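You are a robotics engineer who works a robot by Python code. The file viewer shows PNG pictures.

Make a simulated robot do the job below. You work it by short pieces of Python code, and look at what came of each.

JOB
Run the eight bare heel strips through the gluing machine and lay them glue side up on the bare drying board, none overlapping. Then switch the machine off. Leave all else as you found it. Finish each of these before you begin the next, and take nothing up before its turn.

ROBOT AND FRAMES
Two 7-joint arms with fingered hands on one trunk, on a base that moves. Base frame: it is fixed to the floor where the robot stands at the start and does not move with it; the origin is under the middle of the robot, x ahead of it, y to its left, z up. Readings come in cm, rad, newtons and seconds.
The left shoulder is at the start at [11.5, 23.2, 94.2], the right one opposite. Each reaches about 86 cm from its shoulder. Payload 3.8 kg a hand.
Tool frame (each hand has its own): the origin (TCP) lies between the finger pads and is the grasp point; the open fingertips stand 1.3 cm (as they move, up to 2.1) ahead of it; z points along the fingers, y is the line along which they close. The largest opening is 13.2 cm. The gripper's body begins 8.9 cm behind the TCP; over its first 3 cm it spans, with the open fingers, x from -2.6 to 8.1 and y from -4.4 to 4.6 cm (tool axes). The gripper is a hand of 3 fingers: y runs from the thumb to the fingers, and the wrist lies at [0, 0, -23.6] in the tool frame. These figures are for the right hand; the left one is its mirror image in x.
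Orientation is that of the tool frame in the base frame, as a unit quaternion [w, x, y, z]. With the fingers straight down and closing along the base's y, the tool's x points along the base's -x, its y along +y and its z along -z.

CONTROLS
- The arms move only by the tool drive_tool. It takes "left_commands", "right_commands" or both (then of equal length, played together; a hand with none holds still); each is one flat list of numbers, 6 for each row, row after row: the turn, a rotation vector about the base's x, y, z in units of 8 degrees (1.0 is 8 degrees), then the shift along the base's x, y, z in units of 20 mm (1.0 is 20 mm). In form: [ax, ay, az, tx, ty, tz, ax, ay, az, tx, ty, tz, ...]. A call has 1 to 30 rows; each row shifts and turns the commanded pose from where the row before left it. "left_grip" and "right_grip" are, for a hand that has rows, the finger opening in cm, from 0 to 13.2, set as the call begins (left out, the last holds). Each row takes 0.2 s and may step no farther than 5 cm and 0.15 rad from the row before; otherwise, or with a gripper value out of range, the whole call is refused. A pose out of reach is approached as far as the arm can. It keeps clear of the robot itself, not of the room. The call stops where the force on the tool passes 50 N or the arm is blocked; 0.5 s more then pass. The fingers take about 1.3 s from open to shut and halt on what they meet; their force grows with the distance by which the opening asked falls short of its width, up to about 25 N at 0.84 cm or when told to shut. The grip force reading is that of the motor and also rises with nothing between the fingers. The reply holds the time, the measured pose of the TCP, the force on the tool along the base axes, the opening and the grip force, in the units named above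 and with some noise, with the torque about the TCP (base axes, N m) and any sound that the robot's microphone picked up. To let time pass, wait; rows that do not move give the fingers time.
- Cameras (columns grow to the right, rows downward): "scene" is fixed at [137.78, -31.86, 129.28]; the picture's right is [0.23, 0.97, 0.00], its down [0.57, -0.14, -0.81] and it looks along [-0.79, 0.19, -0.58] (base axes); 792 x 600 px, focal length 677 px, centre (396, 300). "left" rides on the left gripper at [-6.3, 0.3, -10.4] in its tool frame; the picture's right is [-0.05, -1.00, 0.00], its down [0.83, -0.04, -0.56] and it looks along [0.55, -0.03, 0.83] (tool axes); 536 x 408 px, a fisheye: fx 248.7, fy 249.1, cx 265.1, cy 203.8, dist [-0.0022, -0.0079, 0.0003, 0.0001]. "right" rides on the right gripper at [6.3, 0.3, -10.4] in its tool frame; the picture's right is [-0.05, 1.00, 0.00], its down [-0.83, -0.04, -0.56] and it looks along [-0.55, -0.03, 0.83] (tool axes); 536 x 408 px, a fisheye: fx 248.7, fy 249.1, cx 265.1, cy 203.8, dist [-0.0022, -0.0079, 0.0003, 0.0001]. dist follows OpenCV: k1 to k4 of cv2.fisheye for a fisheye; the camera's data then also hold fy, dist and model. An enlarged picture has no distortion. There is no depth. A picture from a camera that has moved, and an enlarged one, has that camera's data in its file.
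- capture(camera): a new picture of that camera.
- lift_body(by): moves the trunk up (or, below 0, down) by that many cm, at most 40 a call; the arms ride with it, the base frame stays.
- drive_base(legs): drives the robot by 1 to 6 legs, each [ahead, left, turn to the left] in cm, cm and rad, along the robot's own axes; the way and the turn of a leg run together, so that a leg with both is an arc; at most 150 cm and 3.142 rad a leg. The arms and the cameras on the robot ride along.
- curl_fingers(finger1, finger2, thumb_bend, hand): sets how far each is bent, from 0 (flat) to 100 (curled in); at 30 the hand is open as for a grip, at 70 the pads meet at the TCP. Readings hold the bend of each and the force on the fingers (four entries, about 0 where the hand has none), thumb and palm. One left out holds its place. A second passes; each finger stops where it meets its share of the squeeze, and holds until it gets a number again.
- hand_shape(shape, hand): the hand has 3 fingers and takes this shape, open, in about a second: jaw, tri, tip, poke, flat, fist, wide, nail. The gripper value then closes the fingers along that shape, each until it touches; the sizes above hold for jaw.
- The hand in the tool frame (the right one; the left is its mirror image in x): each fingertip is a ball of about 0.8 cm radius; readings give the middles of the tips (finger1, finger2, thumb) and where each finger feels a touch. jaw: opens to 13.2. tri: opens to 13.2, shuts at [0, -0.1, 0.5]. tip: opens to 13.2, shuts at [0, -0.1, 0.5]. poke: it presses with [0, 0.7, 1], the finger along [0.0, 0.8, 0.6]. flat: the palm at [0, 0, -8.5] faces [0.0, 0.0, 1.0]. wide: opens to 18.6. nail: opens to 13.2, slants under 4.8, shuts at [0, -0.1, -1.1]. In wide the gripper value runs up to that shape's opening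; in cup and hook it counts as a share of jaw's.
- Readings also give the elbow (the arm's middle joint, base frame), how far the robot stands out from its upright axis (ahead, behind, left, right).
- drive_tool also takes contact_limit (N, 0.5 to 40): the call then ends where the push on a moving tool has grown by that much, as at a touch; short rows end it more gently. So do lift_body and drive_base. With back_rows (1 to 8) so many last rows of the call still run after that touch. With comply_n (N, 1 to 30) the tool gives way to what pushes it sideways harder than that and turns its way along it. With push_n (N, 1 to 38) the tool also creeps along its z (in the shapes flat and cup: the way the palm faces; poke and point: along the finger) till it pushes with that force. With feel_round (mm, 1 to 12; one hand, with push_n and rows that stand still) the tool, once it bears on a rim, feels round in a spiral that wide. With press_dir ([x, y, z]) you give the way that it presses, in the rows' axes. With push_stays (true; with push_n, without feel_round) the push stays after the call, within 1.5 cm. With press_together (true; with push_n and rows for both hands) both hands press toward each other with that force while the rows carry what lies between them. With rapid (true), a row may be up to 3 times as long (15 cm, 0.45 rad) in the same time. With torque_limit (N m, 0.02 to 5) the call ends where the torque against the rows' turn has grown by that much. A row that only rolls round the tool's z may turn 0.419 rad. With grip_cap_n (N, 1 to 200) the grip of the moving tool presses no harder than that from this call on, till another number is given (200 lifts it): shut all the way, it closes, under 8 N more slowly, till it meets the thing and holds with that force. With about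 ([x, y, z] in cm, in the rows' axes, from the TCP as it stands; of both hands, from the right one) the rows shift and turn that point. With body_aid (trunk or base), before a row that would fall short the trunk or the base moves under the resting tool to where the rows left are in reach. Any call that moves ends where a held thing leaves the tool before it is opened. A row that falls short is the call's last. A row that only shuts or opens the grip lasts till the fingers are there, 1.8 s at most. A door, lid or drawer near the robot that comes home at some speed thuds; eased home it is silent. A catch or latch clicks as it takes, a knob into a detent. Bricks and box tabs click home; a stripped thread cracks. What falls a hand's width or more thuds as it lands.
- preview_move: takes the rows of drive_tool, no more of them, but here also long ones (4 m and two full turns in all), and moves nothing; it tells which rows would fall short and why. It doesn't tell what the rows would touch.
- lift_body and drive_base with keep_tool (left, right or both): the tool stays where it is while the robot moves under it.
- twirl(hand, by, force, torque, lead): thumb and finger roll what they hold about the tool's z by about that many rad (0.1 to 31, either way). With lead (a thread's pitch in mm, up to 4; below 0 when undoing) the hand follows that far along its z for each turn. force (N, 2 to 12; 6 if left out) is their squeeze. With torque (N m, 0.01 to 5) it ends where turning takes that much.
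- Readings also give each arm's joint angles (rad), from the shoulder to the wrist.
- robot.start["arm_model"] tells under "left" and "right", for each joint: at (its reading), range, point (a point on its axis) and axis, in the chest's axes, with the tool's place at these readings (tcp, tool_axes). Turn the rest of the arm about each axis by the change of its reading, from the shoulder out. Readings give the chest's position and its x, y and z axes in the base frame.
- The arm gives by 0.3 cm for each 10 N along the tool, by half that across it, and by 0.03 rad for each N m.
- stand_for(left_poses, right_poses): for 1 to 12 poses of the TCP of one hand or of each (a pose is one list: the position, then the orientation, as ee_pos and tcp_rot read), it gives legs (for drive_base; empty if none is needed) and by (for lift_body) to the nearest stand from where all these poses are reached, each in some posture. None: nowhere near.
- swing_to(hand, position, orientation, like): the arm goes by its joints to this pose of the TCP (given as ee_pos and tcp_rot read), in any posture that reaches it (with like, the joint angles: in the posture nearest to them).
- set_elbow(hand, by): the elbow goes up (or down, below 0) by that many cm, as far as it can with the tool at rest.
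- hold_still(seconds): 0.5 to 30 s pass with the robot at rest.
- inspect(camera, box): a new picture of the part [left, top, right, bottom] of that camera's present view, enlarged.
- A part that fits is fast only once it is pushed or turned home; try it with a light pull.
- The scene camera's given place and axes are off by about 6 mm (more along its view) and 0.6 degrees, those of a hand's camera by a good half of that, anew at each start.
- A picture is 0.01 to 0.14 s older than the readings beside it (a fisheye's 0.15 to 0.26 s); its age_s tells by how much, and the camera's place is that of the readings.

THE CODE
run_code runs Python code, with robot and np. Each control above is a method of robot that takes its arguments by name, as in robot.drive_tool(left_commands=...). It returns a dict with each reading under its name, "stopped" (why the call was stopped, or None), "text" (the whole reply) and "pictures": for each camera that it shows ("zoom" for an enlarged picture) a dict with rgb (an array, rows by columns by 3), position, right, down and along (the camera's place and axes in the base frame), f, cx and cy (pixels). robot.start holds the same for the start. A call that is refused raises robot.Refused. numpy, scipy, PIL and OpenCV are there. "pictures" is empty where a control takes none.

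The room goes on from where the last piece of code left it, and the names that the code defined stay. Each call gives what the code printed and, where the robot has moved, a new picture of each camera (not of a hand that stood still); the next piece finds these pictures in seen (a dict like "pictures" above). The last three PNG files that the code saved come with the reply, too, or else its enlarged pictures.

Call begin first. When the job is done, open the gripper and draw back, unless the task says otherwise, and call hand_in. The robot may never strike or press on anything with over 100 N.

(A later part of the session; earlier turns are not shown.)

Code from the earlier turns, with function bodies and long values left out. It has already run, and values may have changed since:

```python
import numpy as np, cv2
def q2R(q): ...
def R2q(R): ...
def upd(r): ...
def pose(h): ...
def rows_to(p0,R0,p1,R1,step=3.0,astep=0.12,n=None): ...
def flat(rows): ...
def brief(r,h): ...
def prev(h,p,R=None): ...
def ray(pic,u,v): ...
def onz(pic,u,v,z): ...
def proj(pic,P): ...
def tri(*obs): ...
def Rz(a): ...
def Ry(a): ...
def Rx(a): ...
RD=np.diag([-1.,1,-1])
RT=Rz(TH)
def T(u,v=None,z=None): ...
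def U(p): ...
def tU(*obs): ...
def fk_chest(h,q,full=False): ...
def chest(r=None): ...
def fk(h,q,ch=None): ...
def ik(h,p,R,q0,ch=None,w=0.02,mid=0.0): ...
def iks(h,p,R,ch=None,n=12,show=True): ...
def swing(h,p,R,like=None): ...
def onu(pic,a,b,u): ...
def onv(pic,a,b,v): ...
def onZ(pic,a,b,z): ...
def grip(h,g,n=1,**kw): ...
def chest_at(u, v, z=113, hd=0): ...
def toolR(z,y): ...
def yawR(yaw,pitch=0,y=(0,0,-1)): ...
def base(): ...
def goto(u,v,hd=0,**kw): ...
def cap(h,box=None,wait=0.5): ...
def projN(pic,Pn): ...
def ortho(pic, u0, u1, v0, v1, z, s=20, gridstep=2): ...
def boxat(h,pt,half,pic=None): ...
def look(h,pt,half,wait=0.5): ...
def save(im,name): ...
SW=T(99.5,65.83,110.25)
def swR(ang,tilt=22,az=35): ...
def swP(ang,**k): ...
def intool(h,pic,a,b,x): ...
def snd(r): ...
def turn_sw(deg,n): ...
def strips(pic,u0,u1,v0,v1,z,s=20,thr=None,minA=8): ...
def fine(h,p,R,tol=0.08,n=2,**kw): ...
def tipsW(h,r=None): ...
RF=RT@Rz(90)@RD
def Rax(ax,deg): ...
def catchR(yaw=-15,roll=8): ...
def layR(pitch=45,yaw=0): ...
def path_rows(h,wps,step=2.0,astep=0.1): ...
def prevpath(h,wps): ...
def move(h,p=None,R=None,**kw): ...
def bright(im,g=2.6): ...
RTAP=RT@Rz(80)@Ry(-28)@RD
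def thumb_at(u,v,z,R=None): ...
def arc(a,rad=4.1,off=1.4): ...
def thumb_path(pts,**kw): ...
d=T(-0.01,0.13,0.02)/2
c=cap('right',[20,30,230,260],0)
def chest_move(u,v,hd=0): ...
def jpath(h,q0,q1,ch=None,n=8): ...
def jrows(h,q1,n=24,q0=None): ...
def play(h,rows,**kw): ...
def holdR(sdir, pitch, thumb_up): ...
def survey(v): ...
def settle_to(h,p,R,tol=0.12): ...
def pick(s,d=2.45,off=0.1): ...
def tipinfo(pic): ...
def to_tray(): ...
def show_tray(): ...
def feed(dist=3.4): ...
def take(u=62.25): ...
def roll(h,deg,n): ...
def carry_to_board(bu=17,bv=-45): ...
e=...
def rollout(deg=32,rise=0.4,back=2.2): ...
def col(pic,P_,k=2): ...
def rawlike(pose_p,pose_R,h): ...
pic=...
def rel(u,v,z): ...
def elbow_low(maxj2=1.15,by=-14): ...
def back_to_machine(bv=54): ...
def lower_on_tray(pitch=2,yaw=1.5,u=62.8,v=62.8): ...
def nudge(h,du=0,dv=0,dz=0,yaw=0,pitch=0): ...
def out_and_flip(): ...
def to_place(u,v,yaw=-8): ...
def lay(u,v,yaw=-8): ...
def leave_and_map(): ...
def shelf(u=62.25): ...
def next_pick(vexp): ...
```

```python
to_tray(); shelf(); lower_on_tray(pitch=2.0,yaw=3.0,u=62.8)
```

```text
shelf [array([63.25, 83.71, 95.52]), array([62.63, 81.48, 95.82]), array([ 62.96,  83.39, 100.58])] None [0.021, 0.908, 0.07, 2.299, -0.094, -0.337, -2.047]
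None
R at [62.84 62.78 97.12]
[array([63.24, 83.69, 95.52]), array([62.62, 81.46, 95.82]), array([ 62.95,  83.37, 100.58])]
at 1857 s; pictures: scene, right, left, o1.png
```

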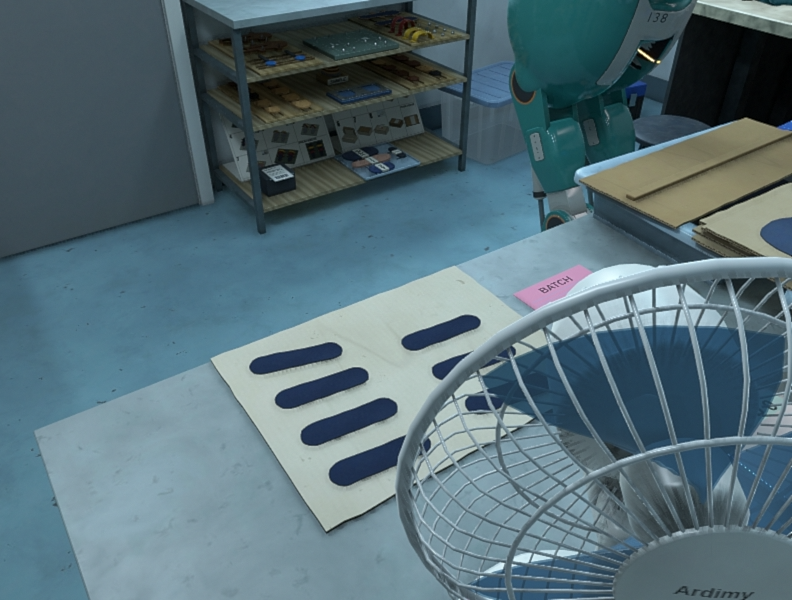

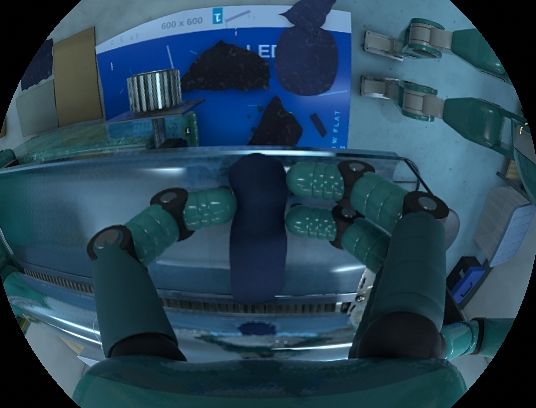

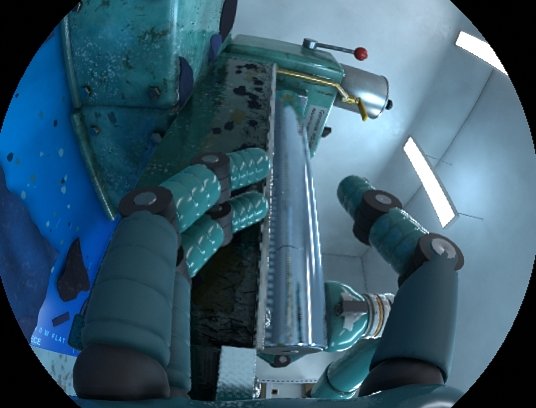

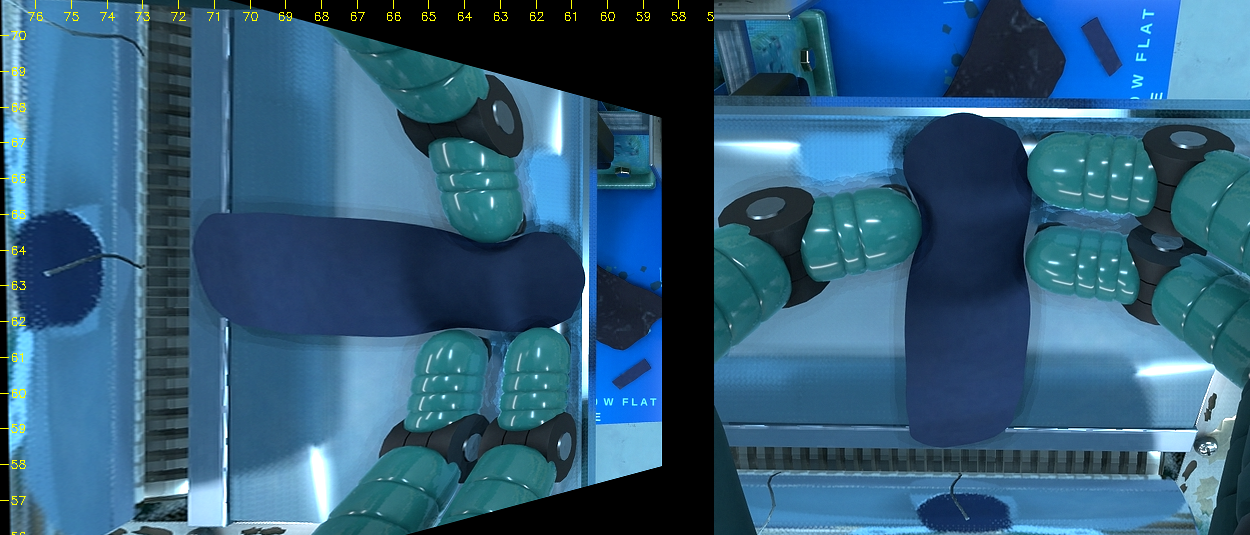

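```python
nudge('right',-0.1,0,0); feed(3.4)
```

```text
right [62.83 62.71 97.07] None
right t=1862.4 pos [34.9  84.23 97.1 ] F [-0.4  0.  -0.3] gap 2.39 gf 0.0 stop stopped in row 7 (right hand): the held thing left the tool; the commanded pose is now the measured one
[array([63.24, 83.69, 95.52]), array([62.62, 81.46, 95.82]), array([ 62.95,  83.37, 100.58])]
at 1870 s; pictures: scene, right, o1.png
```

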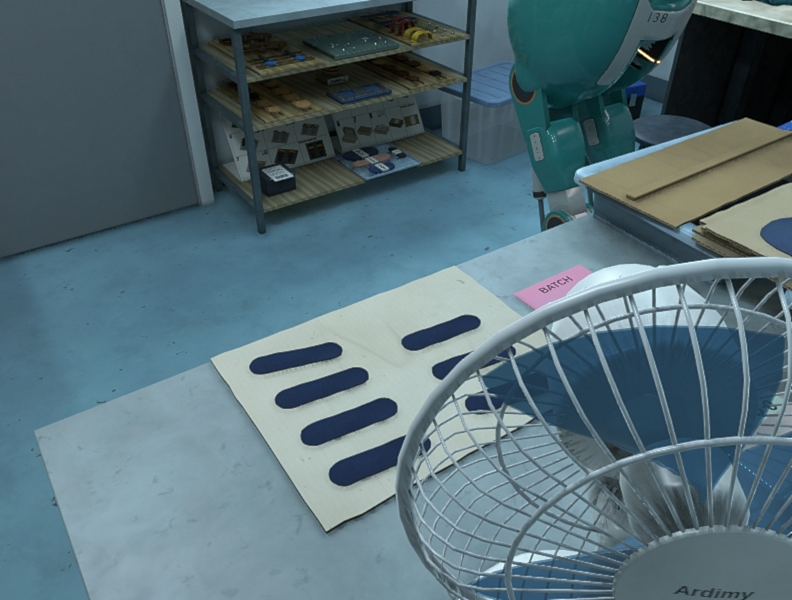

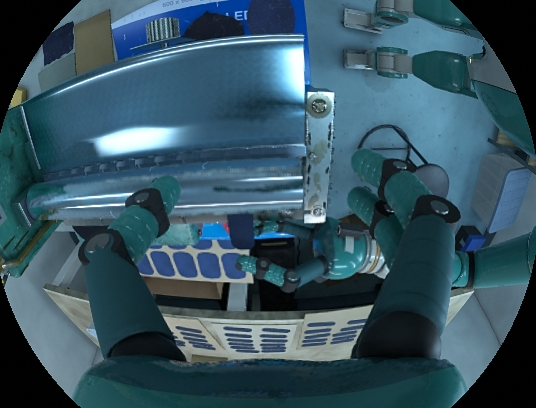

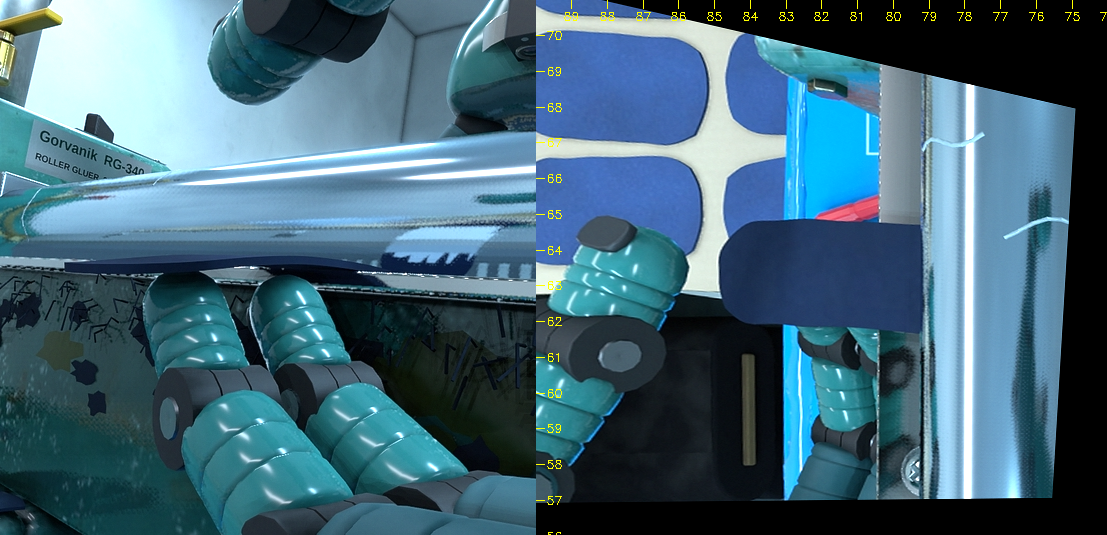

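```python
take(62.5)
```

```text
[[-1.13, 0.9, 0.45], [1.25, 0.89, 0.42], [0.01, -0.35, 0.12]]
at 1881 s; pictures: scene, left, o1.png
```

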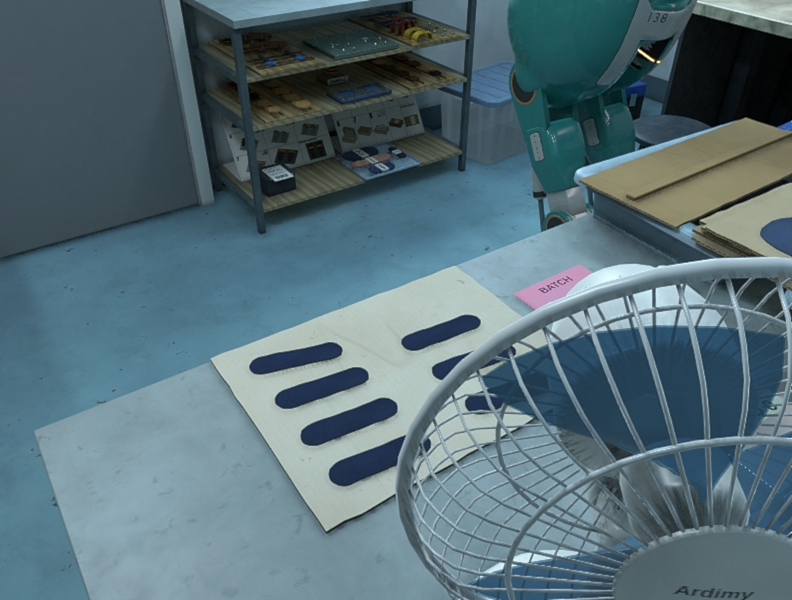

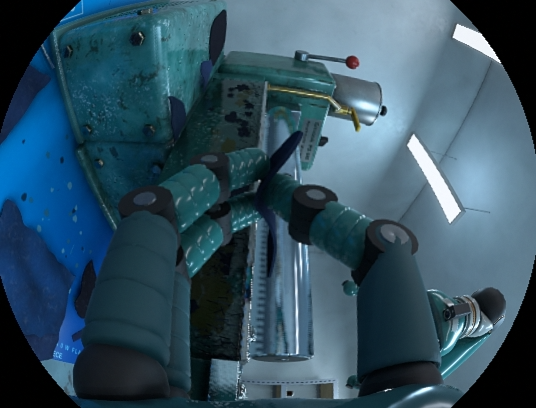

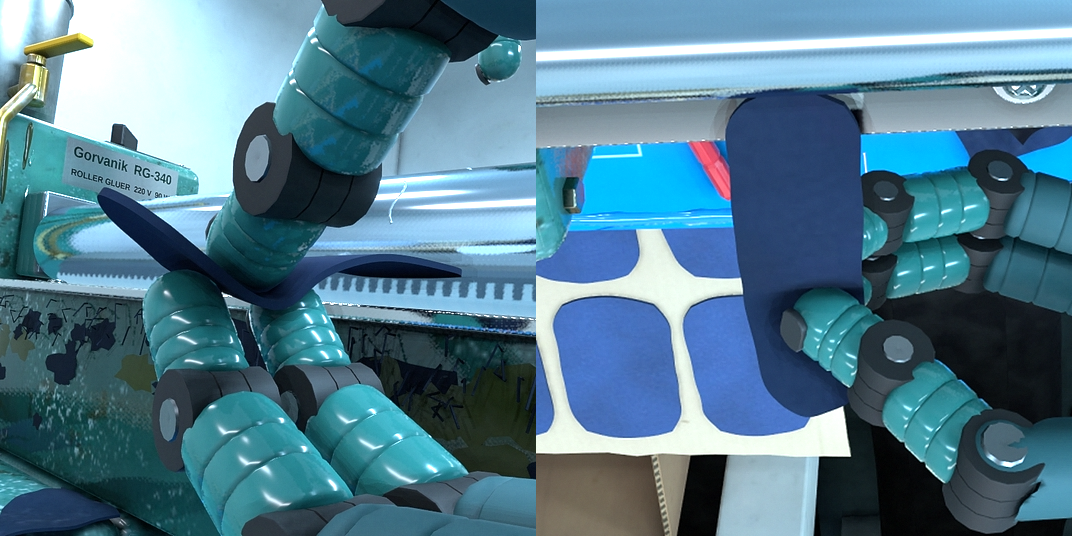

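```python
out_and_flip(); to_place(59.5,-39.8,yaw=-10)
```

```text
left t=1895.3 pos [ 26.67 108.93 106.  ] F [-0.6 -0.2  0. ] gap 0.24 gf 0.1 stop None
   U [ 63.94  92.14 106.  ] j [ 0.22  0.7   0.6   2.21  1.12 -0.73 -0.16] elb [17.09 98.21 88.28]
base [  3.77 -33.4    0.37] None L [ 58.92  -1.28 113.07] R [ 49.71 -50.64 112.  ]
[35.44  0.89 95.78] [1.178, 0.616, -1.014, 2.096, 0.077, -1.45, 1.208]
left t=1917.2 pos [ 69.22 -14.05  84.  ] F [ 0.1 -0.2 -0.5] gap 0.23 gf 0.1 stop None
   err [ 0.13 -0.08  0.  ] ang 0.006 j [ 1.29  0.4  -0.98  1.75  0.37 -1.55  1.15]
elbow [37.5  -6.67 96.34] [[-1.13, 0.9, 0.45], [1.16, 0.87, 0.62], [0.01, -0.35, 0.12]]
at 1917 s; pictures: scene, right, left
```

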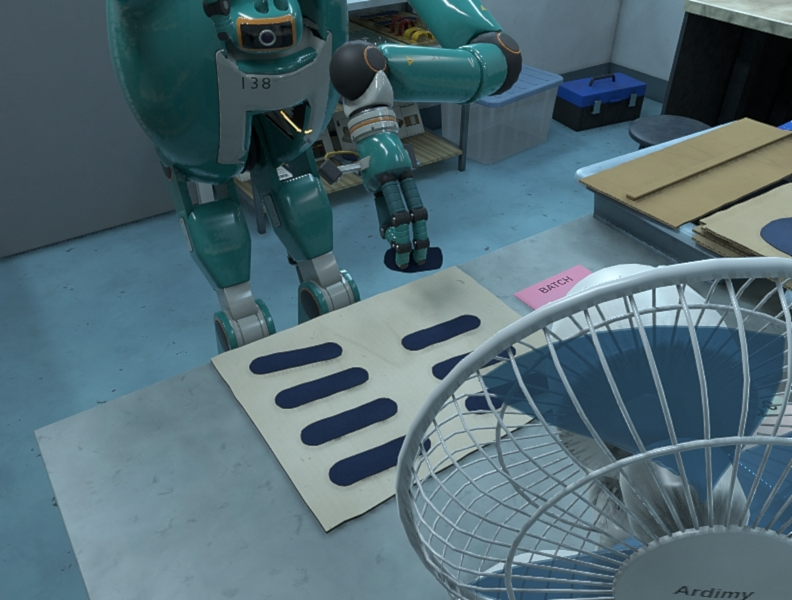

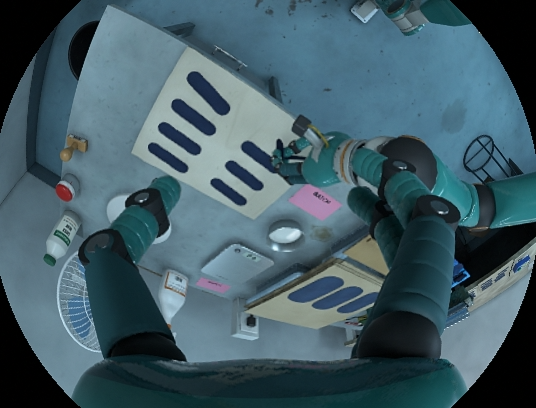

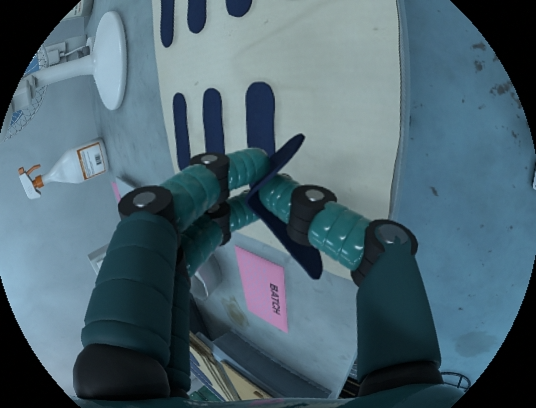

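```python
lay(59.5,-39.8,yaw=-10)
```

```text
[ 59.41 -39.8   78.2 ] None
None [array([ 63.59, -41.62,  78.55]), array([ 64.04, -39.25,  78.54]), array([ 59.1 , -39.55,  77.83])]
left t=1934.5 pos [ 68.27 -16.09  78.83] F [ 0.4  0.3 -0.2] gap 3.4 gf 0.1 stop None
at 1936 s; pictures: scene, left, o1.png
```

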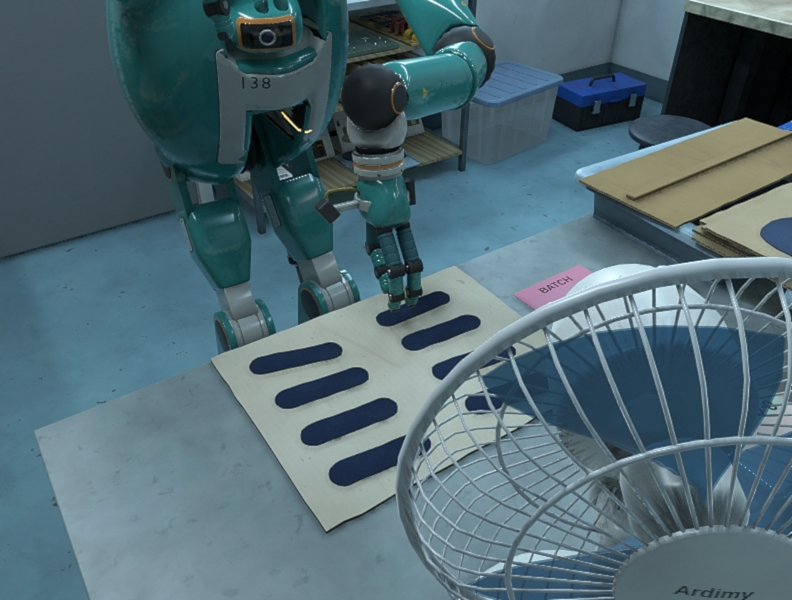

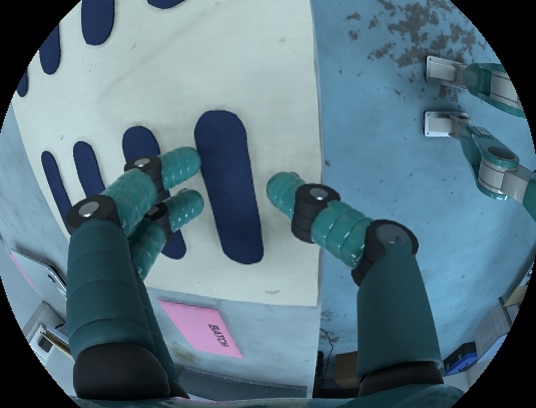

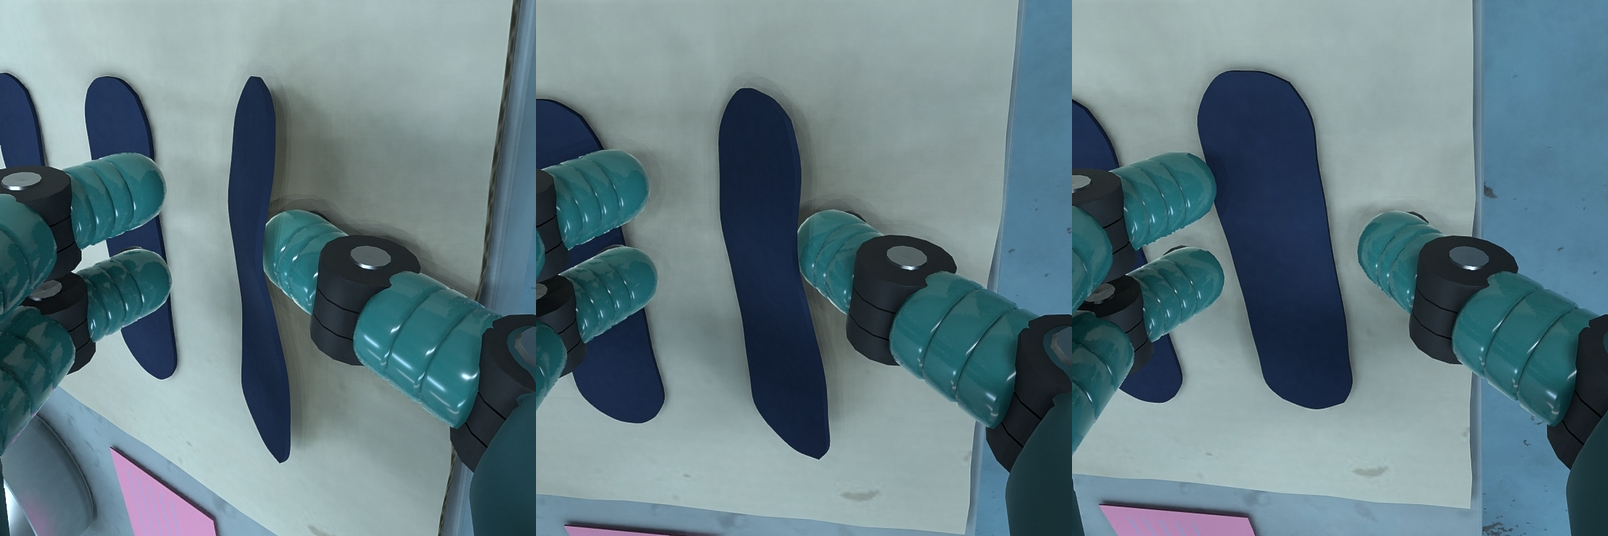

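```python
leave_and_map()
import inspect as _i
print(RTAP, SW)
```

```text
strip c [ 60.83 -37.58] ang 88.8 L 10.6 W 2.60 A 26.6 [ 60.72 -42.85] [ 60.94 -32.28]
  strip c [ 66.68 -37.6 ] ang 85.1 L 10.6 W 2.58 A 26.6 [ 66.23 -42.86] [ 67.13 -32.33]
  strip c [ 73.   -37.71] ang 81.9 L 10.5 W 2.57 A 26.1 [ 72.26 -42.91] [ 73.74 -32.48]
  strip c [ 79.34 -37.96] ang 80.4 L 10.6 W 2.52 A 25.5 [ 78.45 -43.2 ] [ 80.22 -32.75]
  strip c [ 66.98 -54.41] ang 82.4 L 10.6 W 2.63 A 26.8 [ 66.28 -59.66] [ 67.69 -49.15]
  strip c [ 60.97 -54.49] ang 74.4 L 10.6 W 2.64 A 27.0 [ 59.55 -59.6 ] [ 62.39 -49.4 ]
  strip c [ 73.01 -54.56] ang 83.7 L 10.7 W 2.59 A 26.5 [ 72.42 -59.85] [ 73.59 -49.26]
  strip c [ 78.99 -54.68] ang 82.7 L 10.5 W 2.59 A 26.1 [ 78.33 -59.88] [ 79.66 -49.5 ]
[[ 0.17 -0.98 -0.09]
 [-0.87 -0.19  0.46]
 [-0.47  0.   -0.88]] [ 69.3   97.12 110.25]
at 1944 s; pictures: scene, left, o3.png
```

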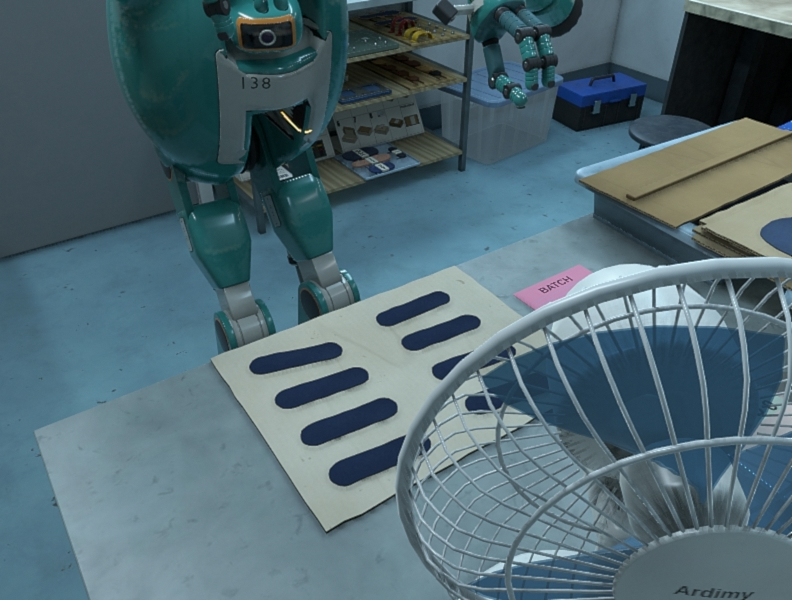

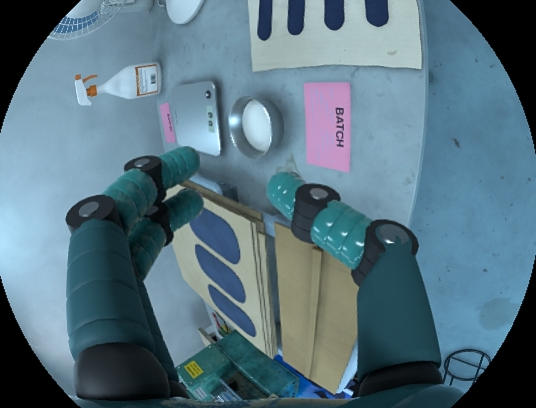

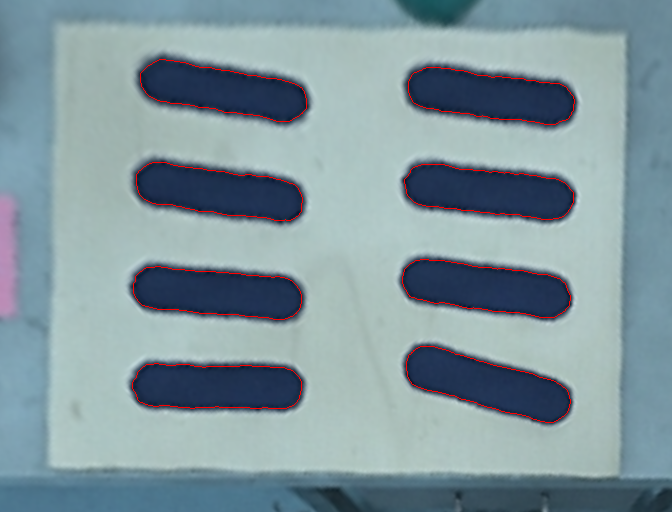

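```python
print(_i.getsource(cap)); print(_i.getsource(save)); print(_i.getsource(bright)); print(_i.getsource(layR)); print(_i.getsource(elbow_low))
a=robot.inspect(camera='scene',box=[230,270,530,500])['pictures']['zoom']['rgb']
b=look('right',T(70,-46,76.4),70,0)['rgb']
print(a.shape,b.shape); save(a,'o1'); save(b,'o2')
import os; print([f for f in os.listdir('.')][:50])
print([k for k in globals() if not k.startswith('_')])
```

```text
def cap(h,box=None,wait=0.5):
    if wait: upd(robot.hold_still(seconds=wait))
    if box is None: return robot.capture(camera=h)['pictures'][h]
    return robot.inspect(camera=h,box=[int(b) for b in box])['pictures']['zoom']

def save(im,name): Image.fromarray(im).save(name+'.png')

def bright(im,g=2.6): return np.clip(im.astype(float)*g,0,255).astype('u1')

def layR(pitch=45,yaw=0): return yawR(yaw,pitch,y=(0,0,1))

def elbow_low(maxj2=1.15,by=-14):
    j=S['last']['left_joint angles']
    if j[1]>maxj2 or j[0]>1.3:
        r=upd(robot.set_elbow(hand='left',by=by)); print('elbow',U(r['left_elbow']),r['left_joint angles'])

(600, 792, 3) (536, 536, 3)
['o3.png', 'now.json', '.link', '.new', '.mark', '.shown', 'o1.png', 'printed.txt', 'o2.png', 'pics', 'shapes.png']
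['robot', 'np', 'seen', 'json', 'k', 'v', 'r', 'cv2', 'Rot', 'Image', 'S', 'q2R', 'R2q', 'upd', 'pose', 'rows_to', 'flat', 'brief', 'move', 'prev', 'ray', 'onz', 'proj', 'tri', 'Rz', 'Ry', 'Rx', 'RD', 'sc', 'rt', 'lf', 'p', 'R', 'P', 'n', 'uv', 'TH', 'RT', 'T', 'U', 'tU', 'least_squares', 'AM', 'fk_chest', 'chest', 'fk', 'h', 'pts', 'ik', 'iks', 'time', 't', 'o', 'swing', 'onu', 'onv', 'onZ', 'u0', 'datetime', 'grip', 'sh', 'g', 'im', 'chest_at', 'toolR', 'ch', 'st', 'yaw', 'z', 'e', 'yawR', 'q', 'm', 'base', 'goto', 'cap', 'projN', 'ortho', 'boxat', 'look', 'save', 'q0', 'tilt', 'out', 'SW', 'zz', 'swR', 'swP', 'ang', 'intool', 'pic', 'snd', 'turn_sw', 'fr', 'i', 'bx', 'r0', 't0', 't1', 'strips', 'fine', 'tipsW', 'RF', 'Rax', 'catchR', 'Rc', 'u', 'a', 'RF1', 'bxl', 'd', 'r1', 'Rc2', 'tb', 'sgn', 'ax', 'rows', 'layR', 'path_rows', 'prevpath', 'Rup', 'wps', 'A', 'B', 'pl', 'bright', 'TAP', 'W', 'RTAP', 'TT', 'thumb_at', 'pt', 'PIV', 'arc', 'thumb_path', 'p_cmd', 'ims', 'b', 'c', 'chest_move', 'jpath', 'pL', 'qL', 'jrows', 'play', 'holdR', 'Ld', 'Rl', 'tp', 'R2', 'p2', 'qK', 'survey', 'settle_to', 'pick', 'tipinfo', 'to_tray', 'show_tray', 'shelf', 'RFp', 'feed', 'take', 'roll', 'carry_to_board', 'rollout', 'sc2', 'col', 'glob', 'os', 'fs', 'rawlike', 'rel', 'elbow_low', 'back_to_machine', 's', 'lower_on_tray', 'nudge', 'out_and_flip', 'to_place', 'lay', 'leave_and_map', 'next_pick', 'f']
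at 1947 s; pictures: o1.png, o2.png
```

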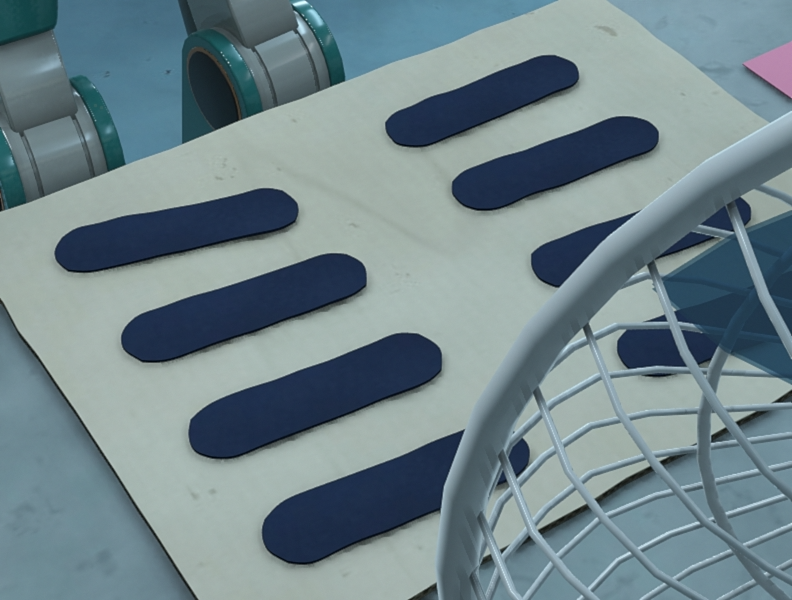

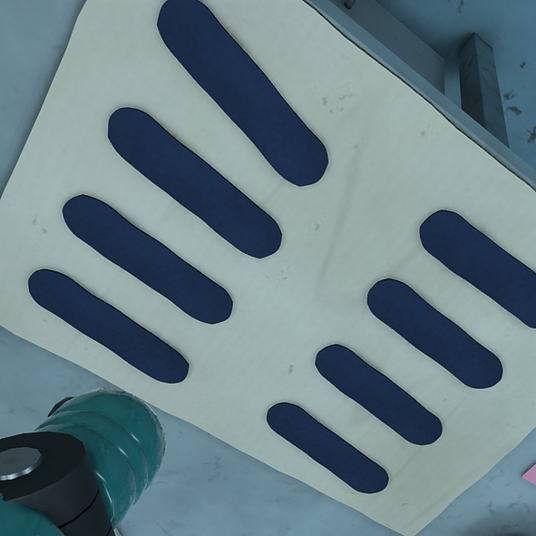

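```python
back_to_machine()
move('right',T(66,70,118),RF,step=3)
pic=cap('right'); save(pic['rgb'],'o1')
pl_=cap('left',None,0); save(pl_['rgb'],'o2')
```

```text
left t=1951.4 pos [ 57.94   9.99 102.  ] F [-0.1  0.4  0. ] gap 3.4 gf 0.0 stop None
   err [-0.07 -0.09  0.  ] ang 0.008 j [ 0.65  1.17 -0.21  2.42  0.46 -1.07  0.91]
elbow [21.45  5.53 86.75] [0.607, 0.562, 0.105, 2.416, 0.489, -1.372, 0.293]
left t=1955.3 pos [ 55.09  20.67 113.05] F [ 0.  -0.3 -0.6] gap 3.4 gf 0.1 stop None
   err [ 0.08 -0.04  0.05] ang 0.006 j [ 0.55  0.67  0.48  2.29  0.83 -1.01  0.09]
base [11.38 52.52  0.66] None L [ 65.95  85.74 113.15] R [ 53.6   32.59 112.01]
left t=1969.8 pos [ 26.92 108.76 107.97] F [-1.1  0.7  0. ] gap 3.4 gf 0.0 stop None
   U [ 64.11  91.89 107.97] j [-0.11  1.32  0.41  2.16  0.21 -0.18 -1.99] elb [ 13.18 108.27 105.65]
left t=1972.1 pos [ 26.57 104.52  96.35] F [1.1 0.2 0.7] gap 3.4 gf 0.1 stop None
   err [-0.06  0.04 -0.15] ang 0.004 j [-0.02  0.96  0.14  2.17  0.05 -0.17 -2.11]
[[-1.21, 0.84, 0.47], [1.21, 1.04, 0.52], [-0.08, -4.18, 0.47]] [ 11.14 103.3   94.8 ]
right t=1977.1 pos [ 36.87  82.45 116.91] F [ 0.4  0.6 -0.4] gap 8.89 gf 0.1 stop None
   err [ 0.34 -6.55 -1.09] ang 0.175 j [ 2.46  0.06 -1.23  0.22  1.77 -1.94 -2.21]
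Traceback (most recent call last):
  File "code156", line 2, in <module>
    move('right',T(66,70,118),RF,step=3)
    ~~~~^^^^^^^^^^^^^^^^^^^^^^^^^^^^^^^^
  File "code64", line 6, in move
    raise RuntimeError('move fell short: %s %s %s'%(h,U(p1),r['stopped']))
RuntimeError: move fell short: right [ 63.97  63.76 116.91] None
at 1977 s; pictures: scene, right, left
```

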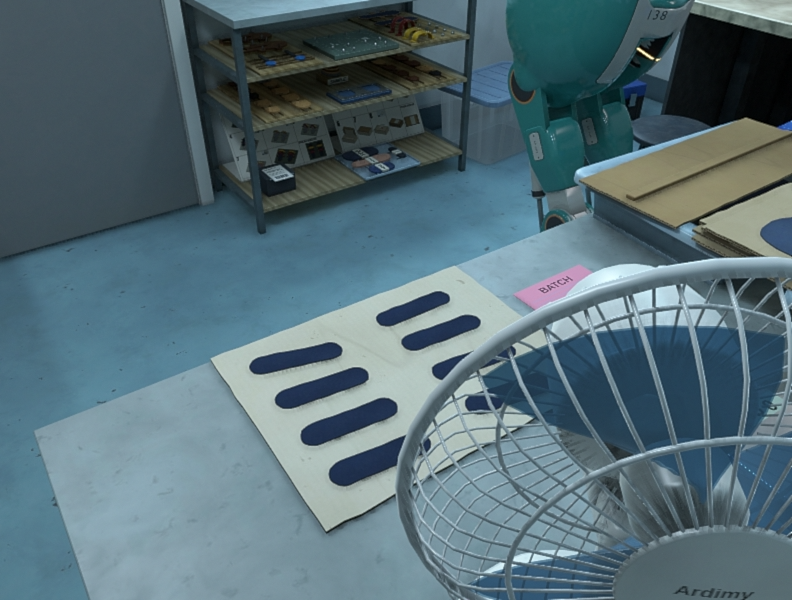

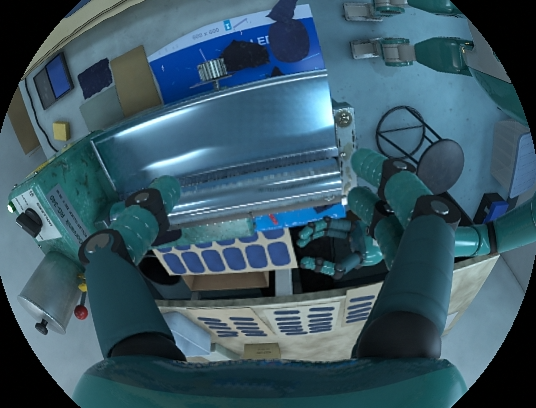

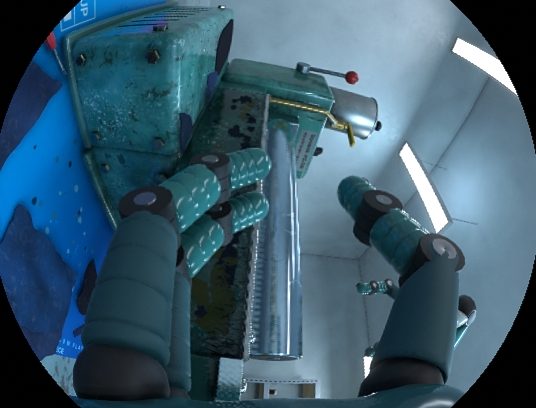

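```python
a=cap('right',[190,285,380,360],0.3)['rgb']
b=cap('right',[140,225,300,290],0)['rgb']
c=cap('left',[250,50,390,170],0)['rgb']
d=cap('left',[215,90,315,200],0)['rgb']
e=cap('left',[215,270,315,400],0)['rgb']
f=cap('right',[0,170,120,300],0)['rgb']
for x in (a,b,c,d,e,f): print(x.shape)
def hs(L):
    H=max(x.shape[0] for x in L); return np.hstack([np.pad(x,((0,H-x.shape[0]),(0,0),(0,0))) for x in L])
save(hs([a,b]),'o1'); save(hs([c,d]),'o2'); save(hs([e,f]),'o3')
```

```text
Traceback (most recent call last):
  File "code157", line 1, in <module>
    a=cap('right',[190,285,380,360],0.3)['rgb']
      ~~~^^^^^^^^^^^^^^^^^^^^^^^^^^^^^^^
  File "code23", line 8, in cap
    if wait: upd(robot.hold_still(seconds=wait))
                 ~~~~~~~~~~~~~~~~^^^^^^^^^^^^^^
Refused: 0.3 is not a number from 0.5 to 30
at 1977 s; pictures: none, as the robot has not moved
```

```python
a=cap('right',[190,285,380,360],0.5)['rgb']
b=cap('right',[140,225,300,290],0)['rgb']
c=cap('left',[250,50,390,170],0)['rgb']
d=cap('left',[215,90,315,200],0)['rgb']
e=cap('left',[215,270,315,400],0)['rgb']
f=cap('right',[0,170,120,300],0)['rgb']
def hs(L):
    H=max(x.shape[0] for x in L); return np.hstack([np.pad(x,((0,H-x.shape[0]),(0,0),(0,0))) for x in L])
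save(hs([a,b]),'o1'); save(hs([c,d]),'o2'); save(hs([e,f]),'o3')
```

```text
at 1983 s; pictures: scene, o1.png, o2.png, o3.png
```

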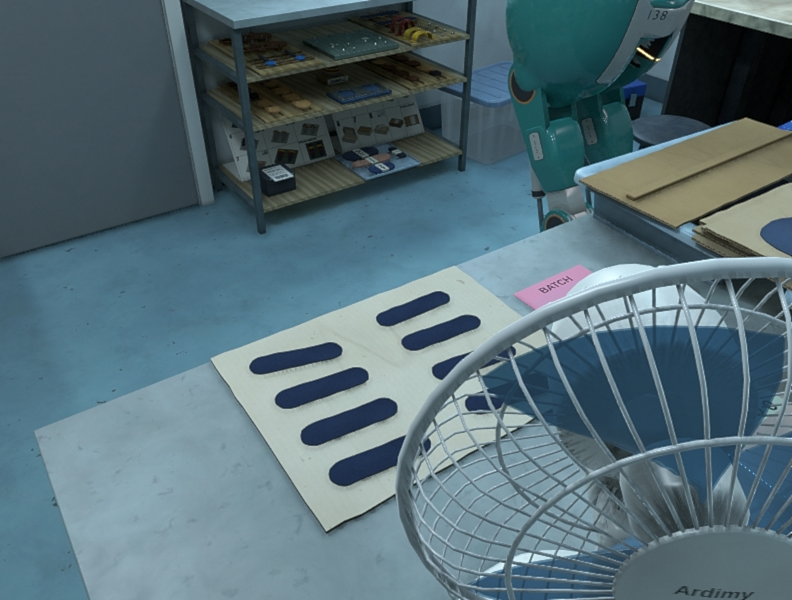

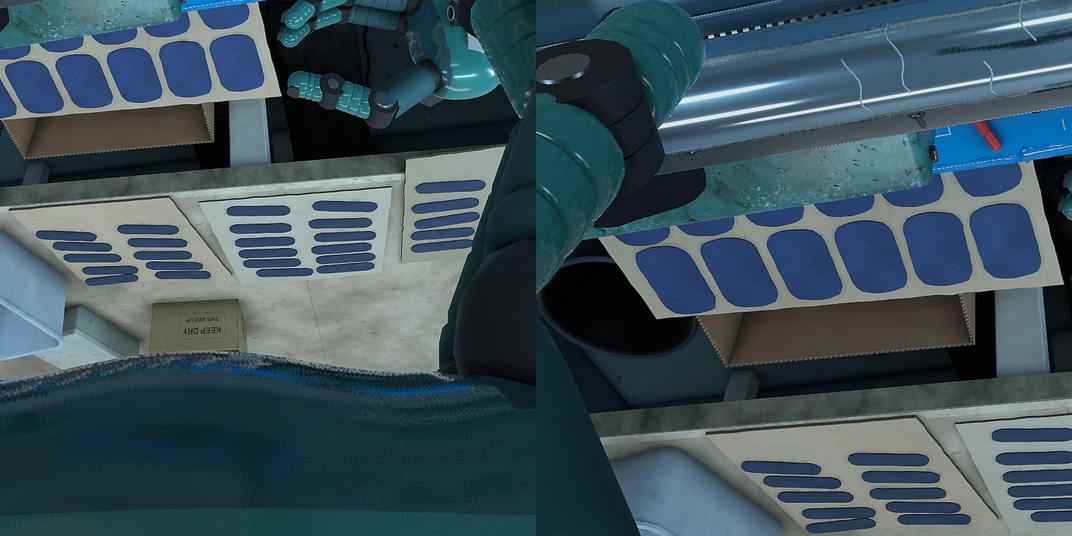

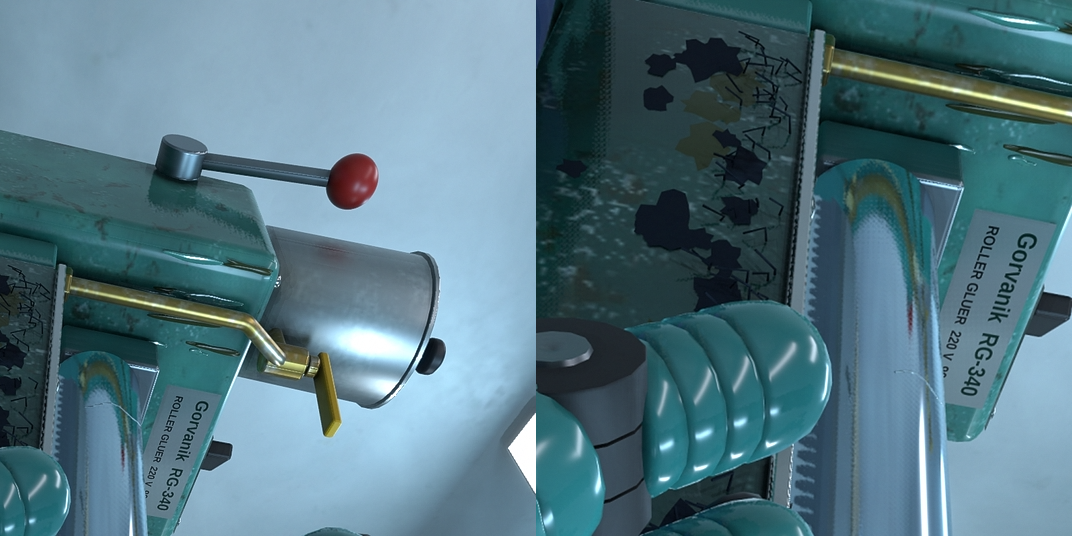

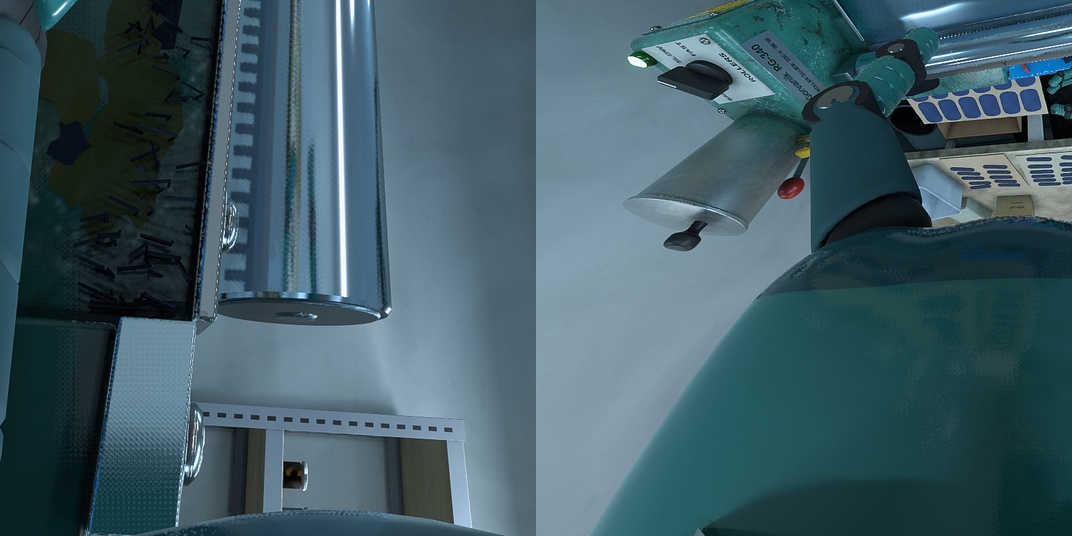

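```python
a=cap('right',[272,302,332,340],0)['rgb']
b=cap('right',[225,235,285,280],0)['rgb']
c=cap('right',[250,160,320,200],0)['rgb']
d=cap('right',[190,50,250,100],0)['rgb']
save(hs([a,b]),'o1'); save(hs([c,d]),'o2')
```

```text
at 1987 s; pictures: o1.png, o2.png
```

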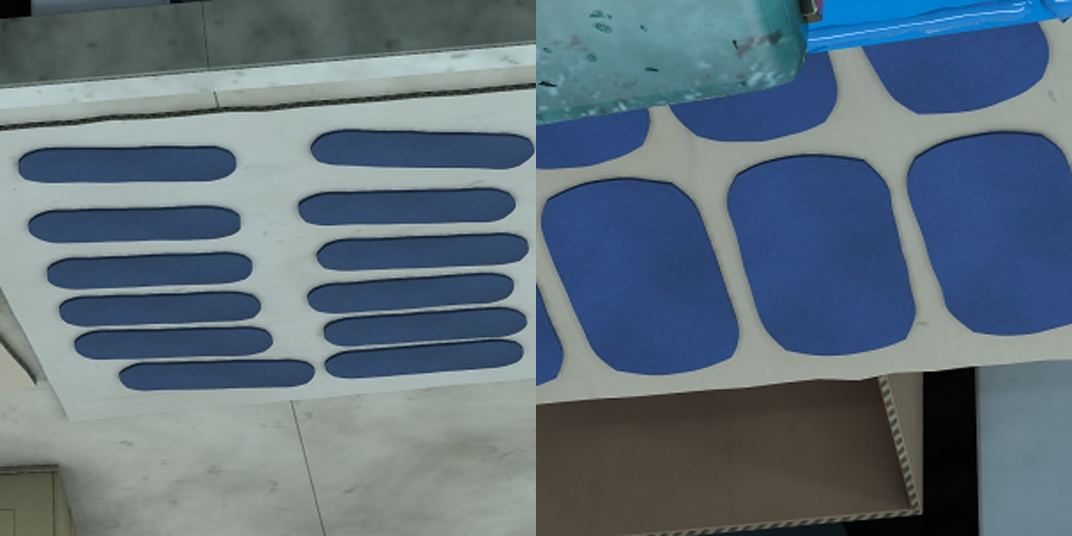

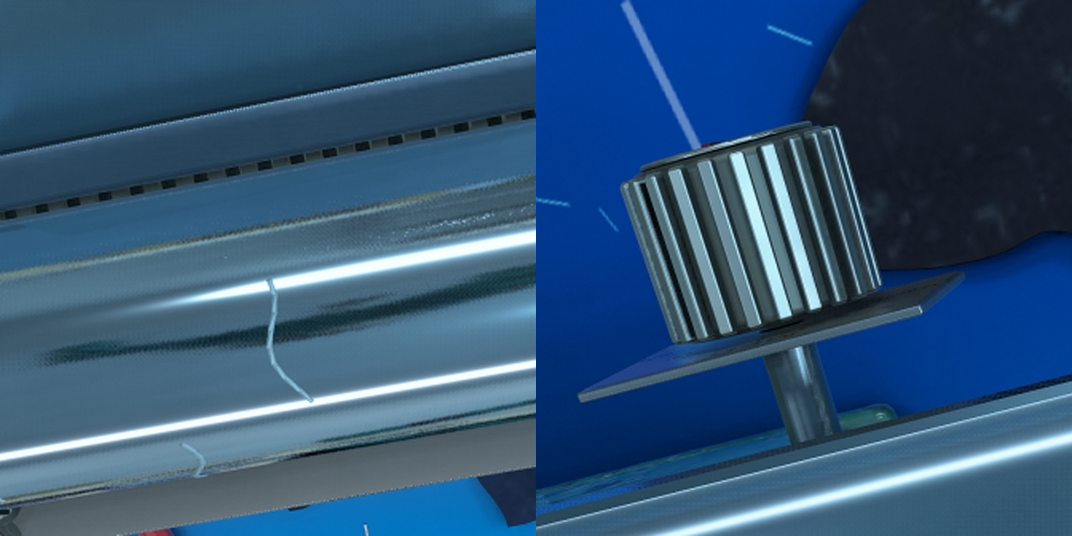

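```python
move('right',T(62,52,112),RF,step=2.5)
move('right',T(66,36,100),RT@Rx(20)@Rz(90)@RD,step=2.5)
pic=cap('right'); save(pic['rgb'],'o1')
```

```text
right t=1990.7 pos [ 39.09  70.94 112.01] F [-0.3  0.4 -0.1] gap 8.89 gf 0.2 stop None
   err [-0.16  0.18  0.01] ang 0.003 j [ 2.21  0.65 -1.22  1.25  1.87 -1.83 -1.99]
right t=1993.3 pos [ 48.75  57.15 100.07] F [ 0.   0.4 -0.1] gap 8.89 gf 0.0 stop None
   err [ 0.03 -0.11  0.07] ang 0.004 j [ 1.75  1.17 -1.11  1.55  1.91 -1.46 -2.34]
at 1995 s; pictures: scene, right, o1.png
```

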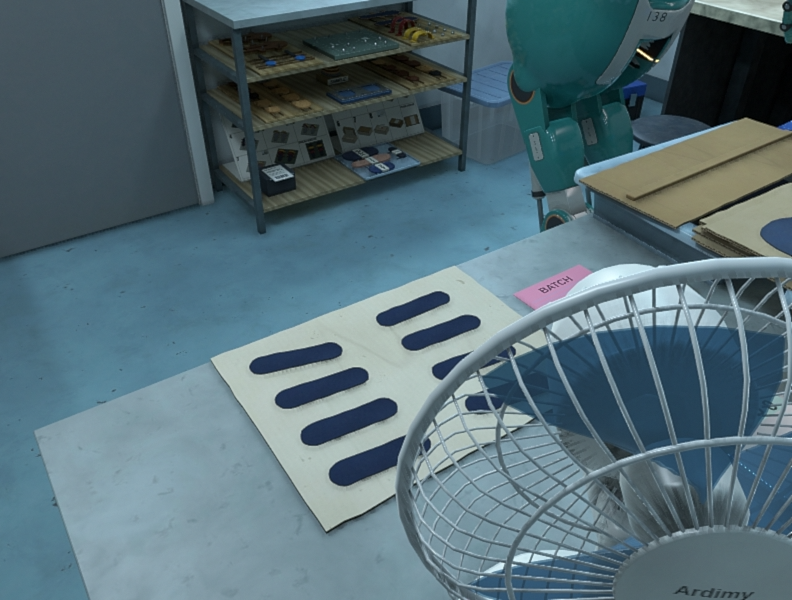

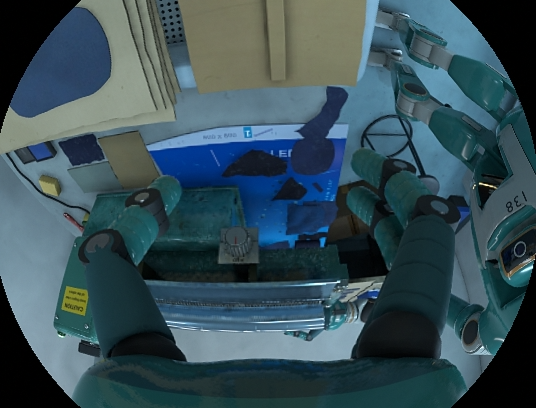

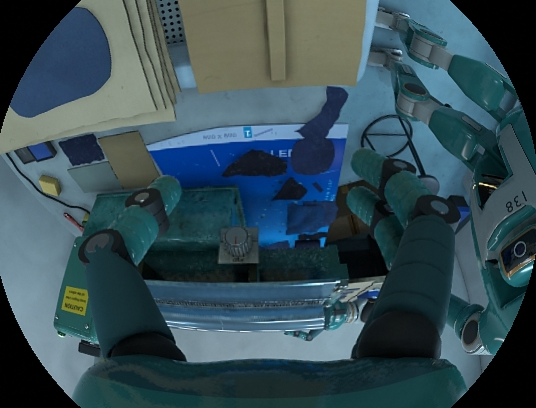

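```python
a=cap('right',[208,215,268,275],0)['rgb']
b=cap('right',[45,270,105,330],0)['rgb']
c=cap('right',[200,270,290,335],0)['rgb']
d=cap('right',[280,240,380,330],0)['rgb']
save(hs([bright(a[::-1,::-1],1.5),b[::-1,::-1]]),'o1'); save(hs([bright(c[::-1,::-1],1.5),bright(d[::-1,::-1],1.5)]),'o2')
```

```text
at 1998 s; pictures: o1.png, o2.png
```

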